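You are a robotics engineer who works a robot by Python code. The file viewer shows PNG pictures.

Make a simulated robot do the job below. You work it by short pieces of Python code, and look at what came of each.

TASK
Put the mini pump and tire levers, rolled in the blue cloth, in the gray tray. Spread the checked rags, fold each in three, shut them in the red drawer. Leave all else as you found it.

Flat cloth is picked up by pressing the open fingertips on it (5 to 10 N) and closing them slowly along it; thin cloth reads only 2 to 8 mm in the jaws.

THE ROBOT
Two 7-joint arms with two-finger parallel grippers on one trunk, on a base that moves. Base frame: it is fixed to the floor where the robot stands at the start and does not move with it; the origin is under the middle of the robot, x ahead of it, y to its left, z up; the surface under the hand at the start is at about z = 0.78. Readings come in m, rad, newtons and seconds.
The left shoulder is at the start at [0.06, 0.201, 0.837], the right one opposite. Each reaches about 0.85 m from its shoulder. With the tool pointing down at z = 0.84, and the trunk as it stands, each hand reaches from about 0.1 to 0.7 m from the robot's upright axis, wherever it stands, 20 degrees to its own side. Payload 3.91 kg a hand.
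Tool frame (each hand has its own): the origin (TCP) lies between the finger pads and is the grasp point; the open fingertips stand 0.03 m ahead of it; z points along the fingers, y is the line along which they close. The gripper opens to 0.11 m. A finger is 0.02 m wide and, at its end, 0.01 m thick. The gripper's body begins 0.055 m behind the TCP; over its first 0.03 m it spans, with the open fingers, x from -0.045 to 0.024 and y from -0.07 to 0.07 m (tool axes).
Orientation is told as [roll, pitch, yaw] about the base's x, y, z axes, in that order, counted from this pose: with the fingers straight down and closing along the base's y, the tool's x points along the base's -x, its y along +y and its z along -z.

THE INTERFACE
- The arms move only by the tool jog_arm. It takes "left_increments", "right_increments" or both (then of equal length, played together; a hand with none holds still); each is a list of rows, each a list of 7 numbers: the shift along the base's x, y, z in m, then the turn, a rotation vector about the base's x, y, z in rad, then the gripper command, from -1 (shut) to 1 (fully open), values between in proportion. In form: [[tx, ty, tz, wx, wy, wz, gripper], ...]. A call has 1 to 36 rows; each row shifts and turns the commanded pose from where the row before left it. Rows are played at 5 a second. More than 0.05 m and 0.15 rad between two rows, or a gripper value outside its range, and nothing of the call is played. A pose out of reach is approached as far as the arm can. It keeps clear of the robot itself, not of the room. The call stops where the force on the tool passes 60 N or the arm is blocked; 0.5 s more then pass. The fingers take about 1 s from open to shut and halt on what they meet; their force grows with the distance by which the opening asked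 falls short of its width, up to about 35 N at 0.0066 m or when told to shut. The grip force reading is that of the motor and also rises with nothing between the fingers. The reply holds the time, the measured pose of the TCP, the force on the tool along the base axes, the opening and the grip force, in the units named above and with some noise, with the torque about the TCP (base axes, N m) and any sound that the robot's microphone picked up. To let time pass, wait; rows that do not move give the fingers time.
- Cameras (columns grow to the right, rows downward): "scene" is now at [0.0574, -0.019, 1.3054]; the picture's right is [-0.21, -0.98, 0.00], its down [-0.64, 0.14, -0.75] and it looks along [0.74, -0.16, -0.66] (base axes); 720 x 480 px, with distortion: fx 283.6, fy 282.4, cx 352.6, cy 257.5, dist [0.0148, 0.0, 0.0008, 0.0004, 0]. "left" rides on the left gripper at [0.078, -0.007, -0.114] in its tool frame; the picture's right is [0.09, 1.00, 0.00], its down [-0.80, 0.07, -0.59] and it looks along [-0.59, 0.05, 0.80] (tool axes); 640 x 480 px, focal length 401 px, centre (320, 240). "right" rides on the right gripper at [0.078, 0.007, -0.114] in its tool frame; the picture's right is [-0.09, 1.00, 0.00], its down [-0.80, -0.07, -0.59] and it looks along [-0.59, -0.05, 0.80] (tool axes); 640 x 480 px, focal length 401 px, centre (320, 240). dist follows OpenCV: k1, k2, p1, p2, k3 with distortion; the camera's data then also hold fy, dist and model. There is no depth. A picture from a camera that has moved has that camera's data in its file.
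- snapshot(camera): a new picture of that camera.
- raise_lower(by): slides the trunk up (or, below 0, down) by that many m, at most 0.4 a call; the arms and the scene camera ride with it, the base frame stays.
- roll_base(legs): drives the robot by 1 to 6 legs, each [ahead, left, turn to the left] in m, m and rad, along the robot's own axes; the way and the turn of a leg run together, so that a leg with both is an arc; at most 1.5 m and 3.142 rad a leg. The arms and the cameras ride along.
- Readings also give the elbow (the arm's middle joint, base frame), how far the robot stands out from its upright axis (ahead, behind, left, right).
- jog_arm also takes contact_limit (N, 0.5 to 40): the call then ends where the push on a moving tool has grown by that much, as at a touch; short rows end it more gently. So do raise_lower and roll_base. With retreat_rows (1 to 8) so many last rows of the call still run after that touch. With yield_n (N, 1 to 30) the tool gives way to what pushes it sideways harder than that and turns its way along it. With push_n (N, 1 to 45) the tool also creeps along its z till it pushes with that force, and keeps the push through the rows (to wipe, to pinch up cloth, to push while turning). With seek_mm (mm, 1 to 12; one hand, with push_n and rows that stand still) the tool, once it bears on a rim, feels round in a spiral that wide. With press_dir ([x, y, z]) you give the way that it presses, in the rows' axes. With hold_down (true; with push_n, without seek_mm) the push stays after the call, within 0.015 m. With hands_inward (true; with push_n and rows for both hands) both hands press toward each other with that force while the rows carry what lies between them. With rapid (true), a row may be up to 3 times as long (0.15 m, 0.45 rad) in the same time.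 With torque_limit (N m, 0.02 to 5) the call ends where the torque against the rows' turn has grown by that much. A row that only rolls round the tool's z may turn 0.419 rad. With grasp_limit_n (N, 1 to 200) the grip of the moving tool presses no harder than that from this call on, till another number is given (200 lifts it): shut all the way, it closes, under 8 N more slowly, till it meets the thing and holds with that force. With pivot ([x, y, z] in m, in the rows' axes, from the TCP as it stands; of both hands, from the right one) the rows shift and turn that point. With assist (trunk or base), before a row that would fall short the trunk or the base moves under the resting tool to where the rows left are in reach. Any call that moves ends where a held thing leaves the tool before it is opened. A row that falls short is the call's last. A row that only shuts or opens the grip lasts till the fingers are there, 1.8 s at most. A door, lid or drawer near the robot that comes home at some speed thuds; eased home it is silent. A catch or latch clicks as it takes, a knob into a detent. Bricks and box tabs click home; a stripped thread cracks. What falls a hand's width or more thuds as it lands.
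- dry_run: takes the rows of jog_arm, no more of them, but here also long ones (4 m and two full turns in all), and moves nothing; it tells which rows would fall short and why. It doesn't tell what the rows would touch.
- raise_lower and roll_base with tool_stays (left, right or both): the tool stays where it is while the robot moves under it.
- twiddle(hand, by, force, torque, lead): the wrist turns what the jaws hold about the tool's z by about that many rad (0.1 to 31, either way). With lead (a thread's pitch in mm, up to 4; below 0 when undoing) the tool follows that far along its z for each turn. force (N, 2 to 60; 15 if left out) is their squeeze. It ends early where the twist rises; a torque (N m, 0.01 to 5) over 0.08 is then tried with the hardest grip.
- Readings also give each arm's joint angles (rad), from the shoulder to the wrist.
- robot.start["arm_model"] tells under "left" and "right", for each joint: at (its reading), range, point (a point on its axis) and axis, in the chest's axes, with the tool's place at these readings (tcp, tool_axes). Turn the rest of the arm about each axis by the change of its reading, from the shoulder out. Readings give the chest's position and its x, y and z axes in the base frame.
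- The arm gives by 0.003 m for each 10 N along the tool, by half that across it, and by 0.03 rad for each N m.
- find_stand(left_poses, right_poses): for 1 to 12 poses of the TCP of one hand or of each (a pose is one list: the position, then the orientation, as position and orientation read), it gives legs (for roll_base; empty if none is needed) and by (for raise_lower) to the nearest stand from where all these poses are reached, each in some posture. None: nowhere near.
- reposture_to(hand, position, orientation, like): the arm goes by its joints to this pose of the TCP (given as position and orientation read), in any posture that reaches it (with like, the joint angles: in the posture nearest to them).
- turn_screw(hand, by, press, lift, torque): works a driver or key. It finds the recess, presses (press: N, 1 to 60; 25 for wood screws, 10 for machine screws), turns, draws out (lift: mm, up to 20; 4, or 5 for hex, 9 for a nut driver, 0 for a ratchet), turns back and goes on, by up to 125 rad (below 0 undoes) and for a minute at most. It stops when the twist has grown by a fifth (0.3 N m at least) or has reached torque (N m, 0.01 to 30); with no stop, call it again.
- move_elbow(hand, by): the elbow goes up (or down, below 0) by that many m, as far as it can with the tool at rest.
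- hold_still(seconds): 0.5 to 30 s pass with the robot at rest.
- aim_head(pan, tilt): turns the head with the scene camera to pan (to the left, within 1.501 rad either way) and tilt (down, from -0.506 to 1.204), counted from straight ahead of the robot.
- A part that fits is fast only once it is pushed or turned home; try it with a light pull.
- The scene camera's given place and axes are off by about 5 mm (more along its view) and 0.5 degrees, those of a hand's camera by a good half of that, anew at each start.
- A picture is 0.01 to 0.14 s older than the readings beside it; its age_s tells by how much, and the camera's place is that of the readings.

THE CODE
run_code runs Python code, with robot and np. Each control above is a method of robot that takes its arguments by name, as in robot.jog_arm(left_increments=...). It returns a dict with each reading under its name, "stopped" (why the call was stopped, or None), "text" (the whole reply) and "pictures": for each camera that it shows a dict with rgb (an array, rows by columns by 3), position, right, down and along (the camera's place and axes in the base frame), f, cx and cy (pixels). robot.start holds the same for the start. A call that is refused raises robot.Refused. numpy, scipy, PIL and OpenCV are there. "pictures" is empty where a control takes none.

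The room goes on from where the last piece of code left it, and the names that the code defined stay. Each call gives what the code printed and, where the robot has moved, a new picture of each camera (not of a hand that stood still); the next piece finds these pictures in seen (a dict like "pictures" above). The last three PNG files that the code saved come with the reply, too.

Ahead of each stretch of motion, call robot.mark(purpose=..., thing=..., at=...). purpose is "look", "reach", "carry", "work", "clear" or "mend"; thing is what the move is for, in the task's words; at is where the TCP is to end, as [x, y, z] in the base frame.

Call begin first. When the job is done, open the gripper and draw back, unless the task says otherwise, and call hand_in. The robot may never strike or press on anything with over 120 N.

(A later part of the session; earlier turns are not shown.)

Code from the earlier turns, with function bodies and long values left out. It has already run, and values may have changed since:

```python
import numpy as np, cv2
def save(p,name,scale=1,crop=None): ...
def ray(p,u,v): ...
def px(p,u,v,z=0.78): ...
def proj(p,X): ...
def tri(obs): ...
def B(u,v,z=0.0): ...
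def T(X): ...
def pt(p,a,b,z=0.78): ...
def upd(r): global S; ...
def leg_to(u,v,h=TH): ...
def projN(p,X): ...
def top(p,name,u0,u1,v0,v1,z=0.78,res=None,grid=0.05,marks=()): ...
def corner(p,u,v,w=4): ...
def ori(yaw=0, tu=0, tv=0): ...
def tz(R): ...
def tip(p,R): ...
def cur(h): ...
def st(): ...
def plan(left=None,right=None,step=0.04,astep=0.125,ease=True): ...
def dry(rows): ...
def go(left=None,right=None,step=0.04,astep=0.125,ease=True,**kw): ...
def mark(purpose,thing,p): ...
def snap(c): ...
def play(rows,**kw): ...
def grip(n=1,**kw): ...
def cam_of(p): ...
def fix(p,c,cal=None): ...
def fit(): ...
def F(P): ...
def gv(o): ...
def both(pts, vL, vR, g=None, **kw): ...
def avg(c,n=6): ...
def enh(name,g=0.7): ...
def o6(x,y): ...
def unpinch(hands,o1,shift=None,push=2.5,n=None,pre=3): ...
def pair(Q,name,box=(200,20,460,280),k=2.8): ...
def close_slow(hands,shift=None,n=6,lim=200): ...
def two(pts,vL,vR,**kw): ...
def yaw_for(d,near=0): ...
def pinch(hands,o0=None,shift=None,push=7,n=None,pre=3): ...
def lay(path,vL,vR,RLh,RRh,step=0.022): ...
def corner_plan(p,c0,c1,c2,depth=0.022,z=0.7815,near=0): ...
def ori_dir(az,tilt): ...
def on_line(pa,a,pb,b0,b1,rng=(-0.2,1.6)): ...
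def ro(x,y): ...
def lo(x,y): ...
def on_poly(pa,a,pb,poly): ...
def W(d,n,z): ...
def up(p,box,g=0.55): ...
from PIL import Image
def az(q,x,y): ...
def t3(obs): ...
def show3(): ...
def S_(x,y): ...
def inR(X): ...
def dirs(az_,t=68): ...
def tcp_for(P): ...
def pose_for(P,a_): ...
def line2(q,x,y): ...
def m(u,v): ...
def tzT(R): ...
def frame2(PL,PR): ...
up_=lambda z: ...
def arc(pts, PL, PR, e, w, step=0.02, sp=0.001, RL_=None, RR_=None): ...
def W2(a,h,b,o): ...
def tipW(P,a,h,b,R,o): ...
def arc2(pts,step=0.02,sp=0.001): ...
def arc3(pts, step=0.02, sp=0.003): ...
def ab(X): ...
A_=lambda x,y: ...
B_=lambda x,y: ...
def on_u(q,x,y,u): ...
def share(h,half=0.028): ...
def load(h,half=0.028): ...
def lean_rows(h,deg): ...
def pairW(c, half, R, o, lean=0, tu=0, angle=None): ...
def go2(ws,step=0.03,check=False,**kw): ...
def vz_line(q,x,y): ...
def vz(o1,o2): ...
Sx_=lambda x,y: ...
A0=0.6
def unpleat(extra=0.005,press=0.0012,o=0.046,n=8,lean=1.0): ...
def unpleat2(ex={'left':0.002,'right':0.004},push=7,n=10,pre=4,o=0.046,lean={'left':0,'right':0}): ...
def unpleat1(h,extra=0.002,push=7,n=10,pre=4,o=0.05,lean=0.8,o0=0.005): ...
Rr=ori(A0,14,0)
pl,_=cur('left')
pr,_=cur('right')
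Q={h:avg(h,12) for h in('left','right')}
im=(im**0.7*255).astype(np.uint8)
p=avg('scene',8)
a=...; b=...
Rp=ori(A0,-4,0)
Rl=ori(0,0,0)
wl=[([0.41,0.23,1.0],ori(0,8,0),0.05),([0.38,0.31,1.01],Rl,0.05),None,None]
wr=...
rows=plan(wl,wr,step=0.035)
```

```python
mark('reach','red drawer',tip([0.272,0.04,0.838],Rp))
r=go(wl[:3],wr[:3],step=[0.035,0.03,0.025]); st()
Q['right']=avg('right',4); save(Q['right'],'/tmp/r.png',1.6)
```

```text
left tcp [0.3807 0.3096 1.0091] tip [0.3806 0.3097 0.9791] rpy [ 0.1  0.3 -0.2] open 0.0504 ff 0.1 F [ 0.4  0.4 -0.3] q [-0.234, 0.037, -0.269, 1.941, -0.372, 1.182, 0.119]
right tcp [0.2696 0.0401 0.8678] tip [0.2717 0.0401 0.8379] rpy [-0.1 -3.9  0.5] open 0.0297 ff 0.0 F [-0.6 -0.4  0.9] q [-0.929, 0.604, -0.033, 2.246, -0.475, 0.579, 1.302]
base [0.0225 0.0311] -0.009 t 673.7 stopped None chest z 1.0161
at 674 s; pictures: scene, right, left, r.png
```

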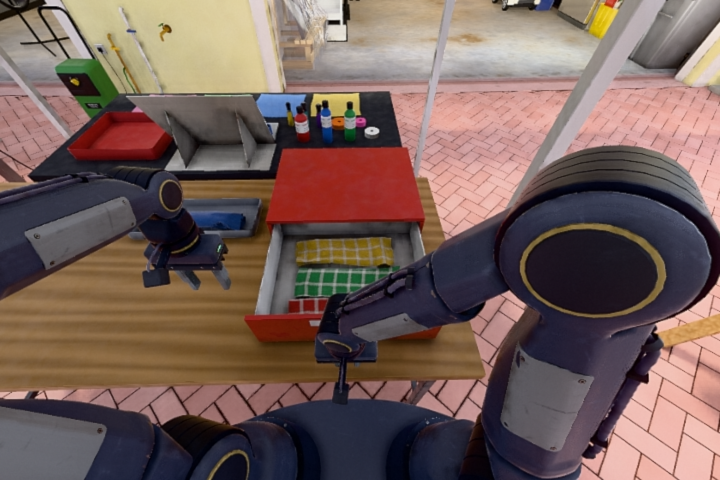

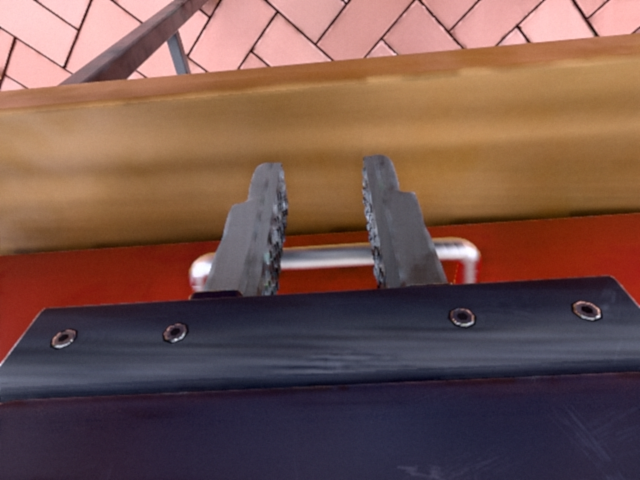

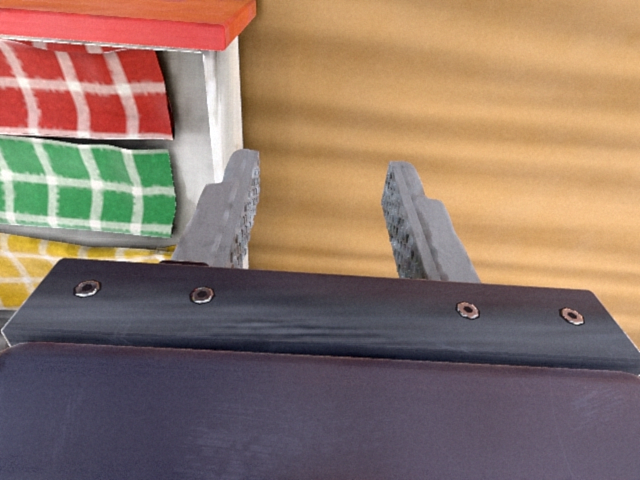

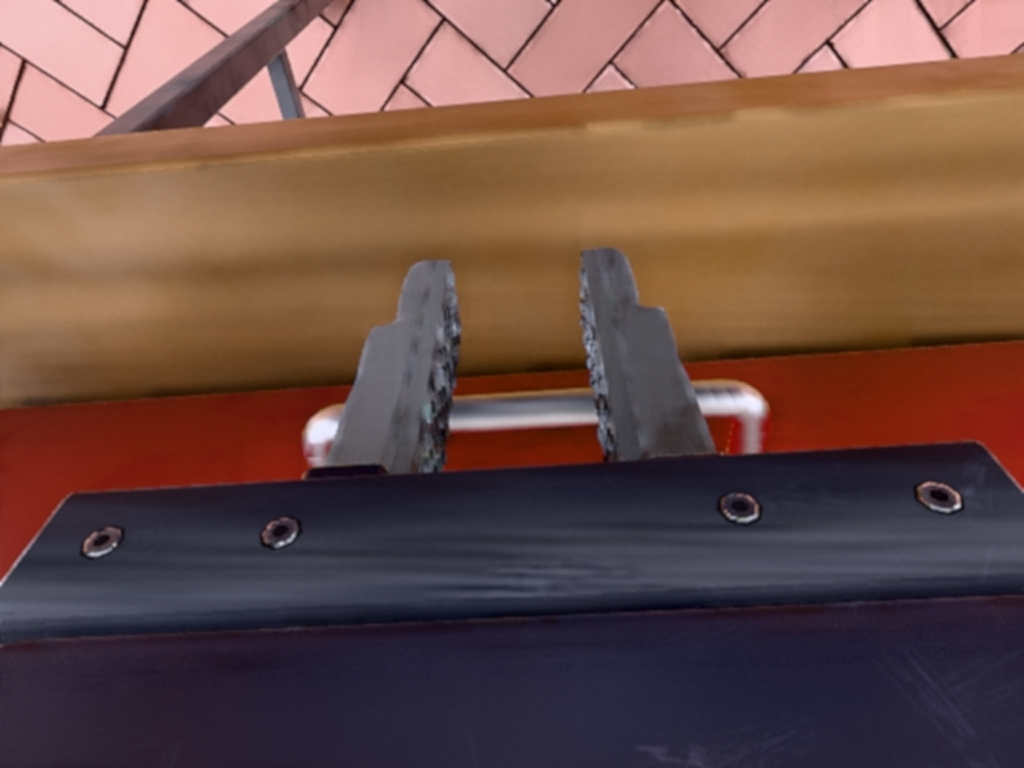

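```python
mark('work','red drawer',tip([0.567,0.0435,0.838],Rp))
r=go(right=[(tip([0.295,0.0403,0.838],Rp),Rp,0.03),(tip([0.545,0.0433,0.838],Rp),Rp,0.03)],step=[0.008,0.018]); st()
p=avg('scene',4); save(p,'/tmp/s0.png',4,(230,140,480,340))
if not r['stopped']:
    r=go(right=[(tip([0.580,0.0437,0.838],Rp),Rp,0.03)],step=0.003,ease=False,contact_limit=14); st()
p=avg('scene',4); save(p,'/tmp/s.png',4,(230,140,480,340))
```

```text
left tcp [0.3802 0.3095 1.0093] tip [0.3801 0.3095 0.9793] rpy [ 0.1  0.3 -0.2] open 0.0504 ff 0.0 F [ 0.4  0.2 -0.5] q [-0.234, 0.037, -0.269, 1.941, -0.372, 1.182, 0.119]
right tcp [0.5378 0.0434 0.8678] tip [0.5394 0.0433 0.8378] rpy [-0.2 -3.   1. ] open 0.0297 ff 0.0 F [-13.   -1.4   2.5] q [-0.473, 0.96, -0.005, 1.379, -0.41, 0.96, 0.696]
base [0.0225 0.0311] -0.009 t 677.7 stopped None chest z 1.0161
  >> heard: thud | stopped in row 14 (right hand): the force on the tool changed by as much as was asked; the commanded pose now lies on the row's line, as far along as the tool got
left tcp [0.381  0.3097 1.0091] tip [0.3808 0.3098 0.9791] rpy [ 0.1  0.3 -0.2] open 0.0504 ff 0.0 F [ 0.4  0.1 -0.2] q [-0.234, 0.037, -0.269, 1.941, -0.372, 1.182, 0.119]
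right tcp [0.566  0.0443 0.8665] tip [0.5673 0.0443 0.8365] rpy [-0.2 -2.6  1.3] open 0.0297 ff 0.1 F [-5.8 -0.4  1.3] q [-0.445, 1.021, 0.002, 1.246, -0.398, 1.025, 0.639]
base [0.0229 0.0312] -0.009 t 681.0 stopped stopped in row 14 (right hand): the force on the tool changed by as much as was asked; the commanded pose now lies on the row's line, as far along as the tool got chest z 1.016
at 681 s; pictures: scene, right, s0.png, s.png
```

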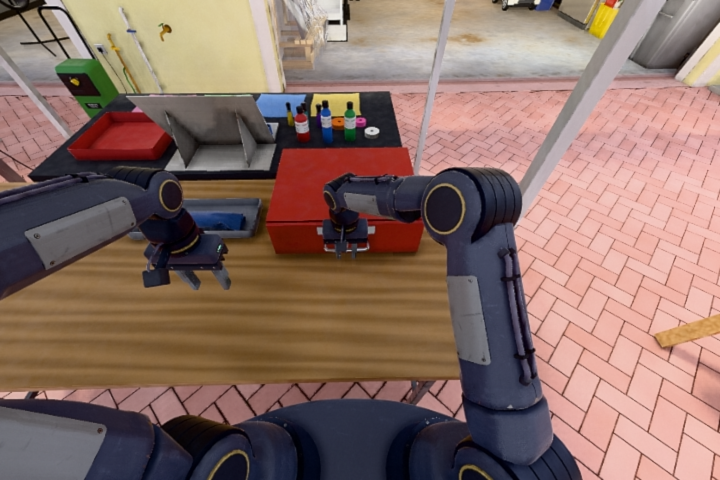

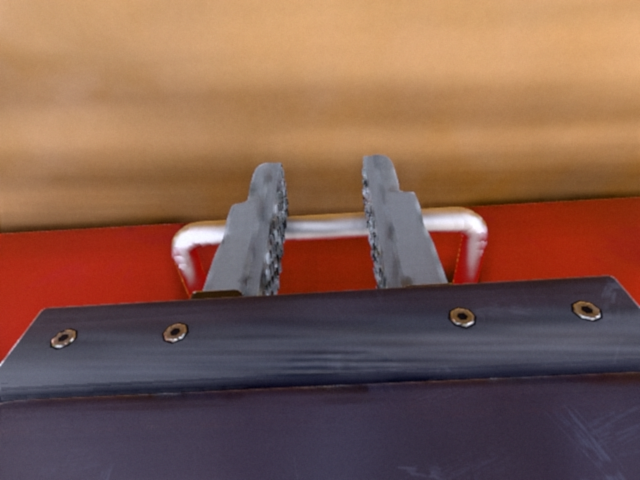

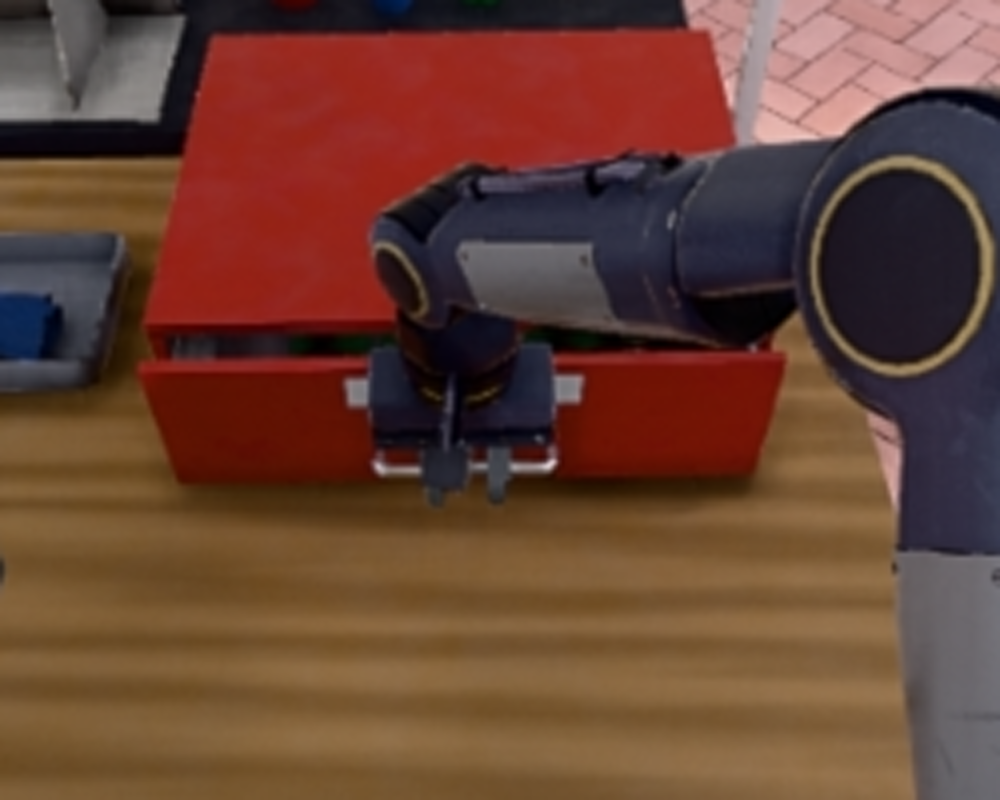

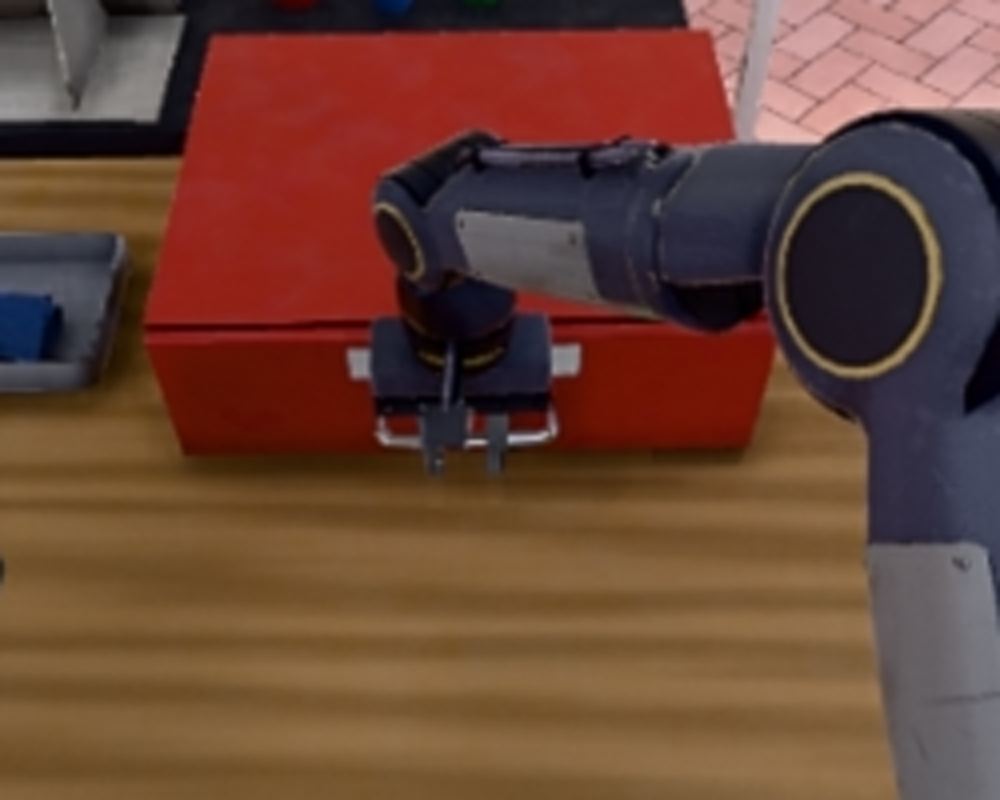

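```python
Rr=ori(0,0,0)
mark('clear','red drawer',(0.39,-0.17,1.01))
rows=plan(right=[(tip([0.52,0.04,0.85],Rp),Rp,0.045),([0.45,-0.05,0.95],Rr,0.08),([0.39,-0.17,1.01],Rr,0.11)],left=[(None,None,0.065),(None,None,0.09),(None,None,0.11)],step=0.035)
print(dry(rows)['text'][:100]); play(rows); st()
p=avg('scene',10); save(p,'/tmp/s.png',3.6,(100,130,470,330))
p0=robot.start['pictures']['scene']; save(p0,'/tmp/s0.png',1.6)
for n,(a,b,z) in {'barL':(326,250,0.852),'barR':(367,249,0.852)}.items(): print(n,np.round(pt(p,a,b,z),4))
Q={h:avg(h,6) for h in('left','right')}; save(Q['left'],'/tmp/l.png',1.6)
```

```text
every row is in reach
left tcp [0.3809 0.3094 1.0093] tip [0.3806 0.3094 0.9793] rpy [ 0.1  0.5 -0.2] open 0.1074 ff 0.0 F [ 0.1  0.2 -0.7] q [-0.232, 0.04, -0.269, 1.937, -0.37, 1.185, 0.115]
right tcp [ 0.3909 -0.1706  1.01  ] tip [ 0.3912 -0.1705  0.98  ] rpy [ 0.3 -0.6 -0.3] open 0.1095 ff 0.0 F [-0.9 -0.5  0.9] q [-0.295, 0.133, -0.072, 1.937, -0.36, 1.162, 0.375]
base [0.0226 0.0311] -0.009 t 683.7 stopped None chest z 1.0161
barL [0.5756 0.1005 0.852 ]
barR [ 0.578  -0.0149  0.852 ]
at 684 s; pictures: scene, right, left, s.png, s0.png, l.png
```

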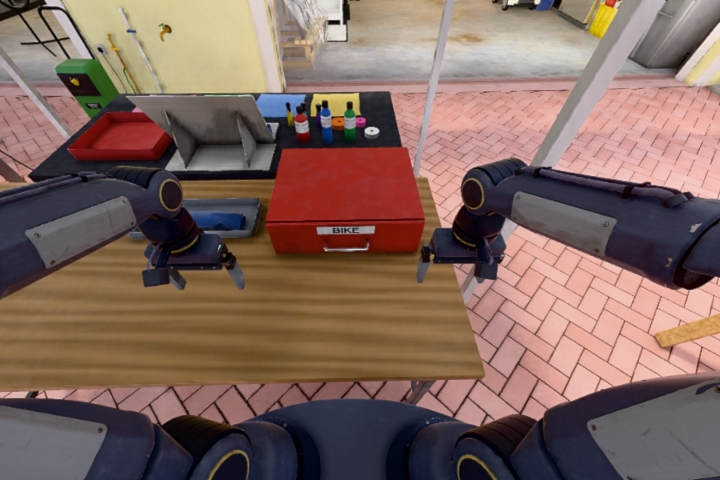

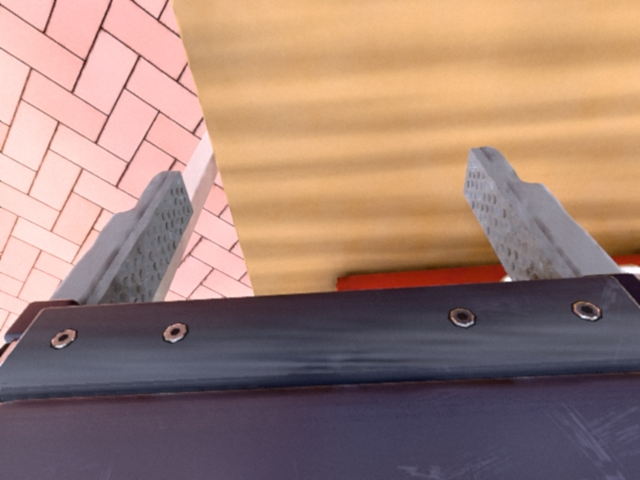

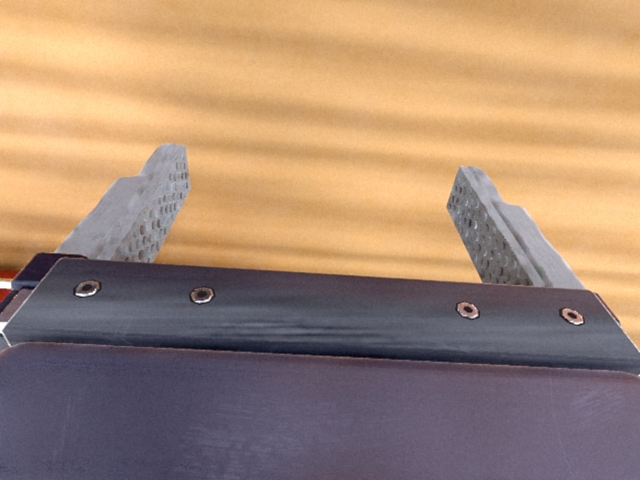

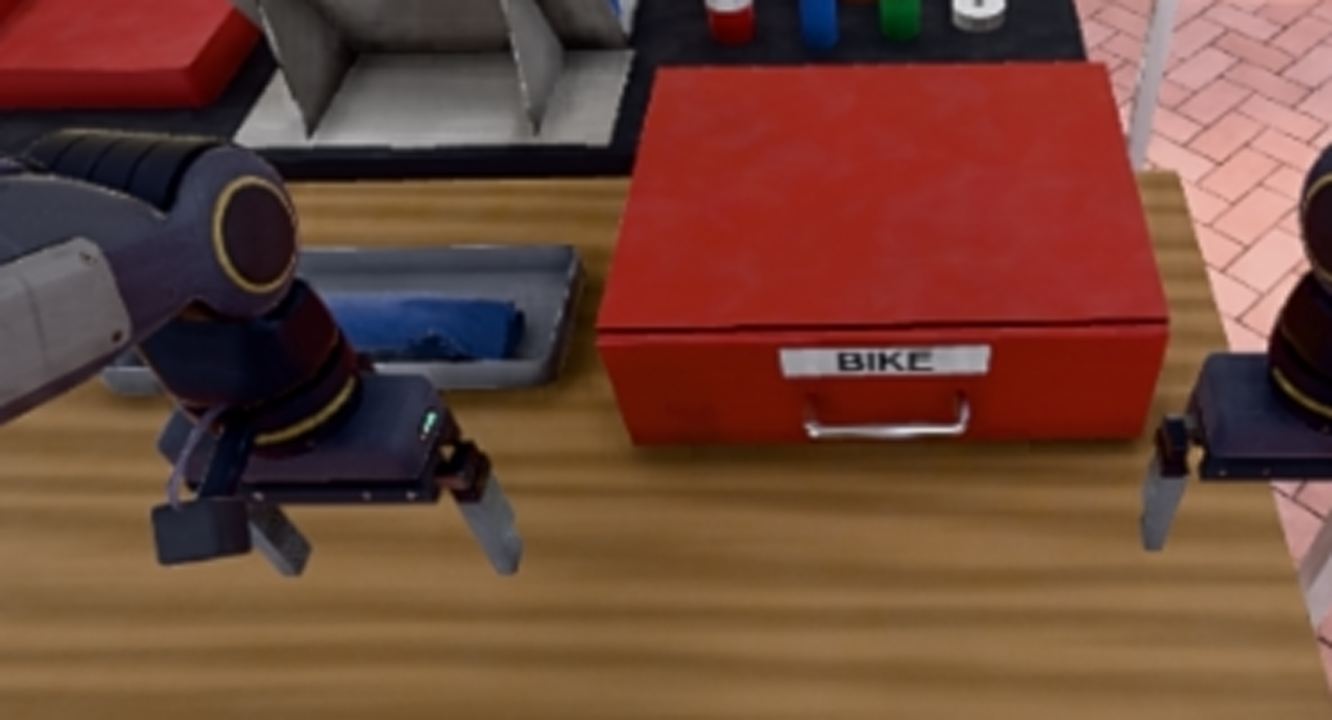

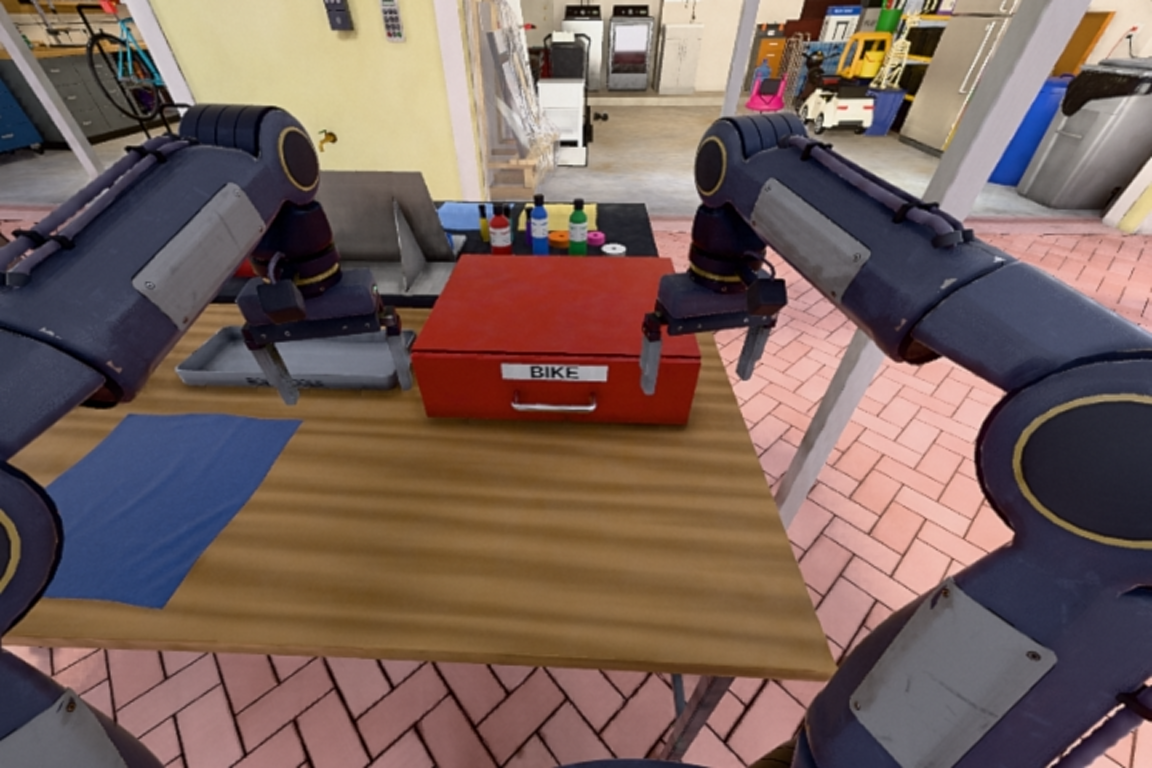

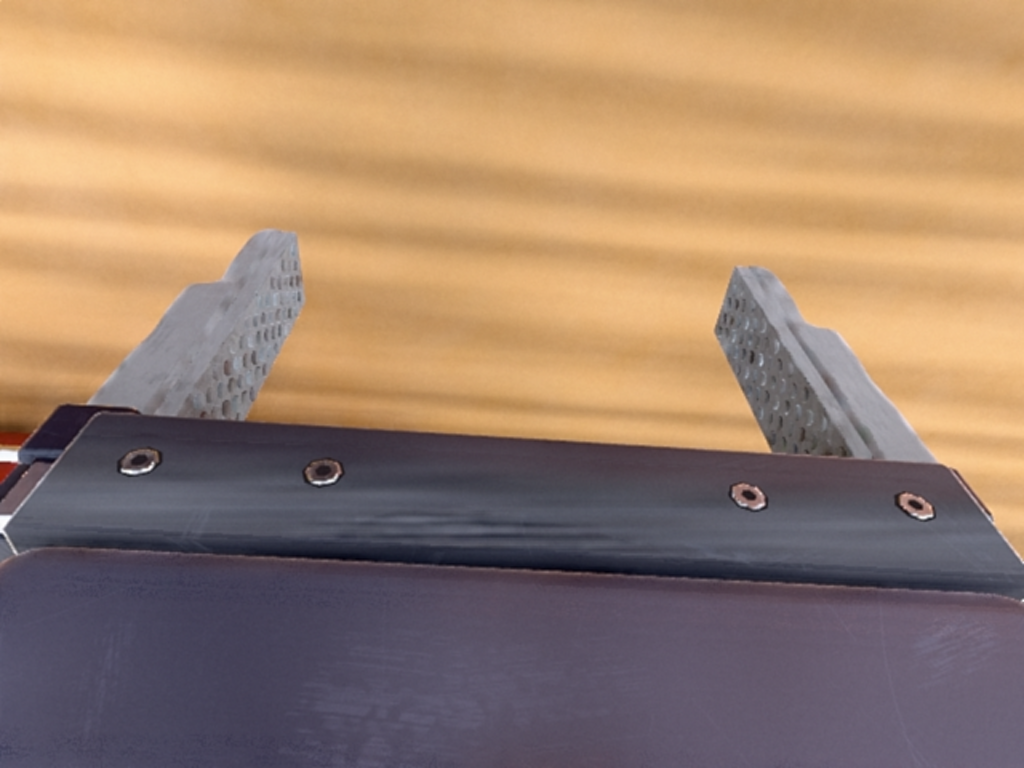

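Request:
hand_in()

```text
Handed in.
```

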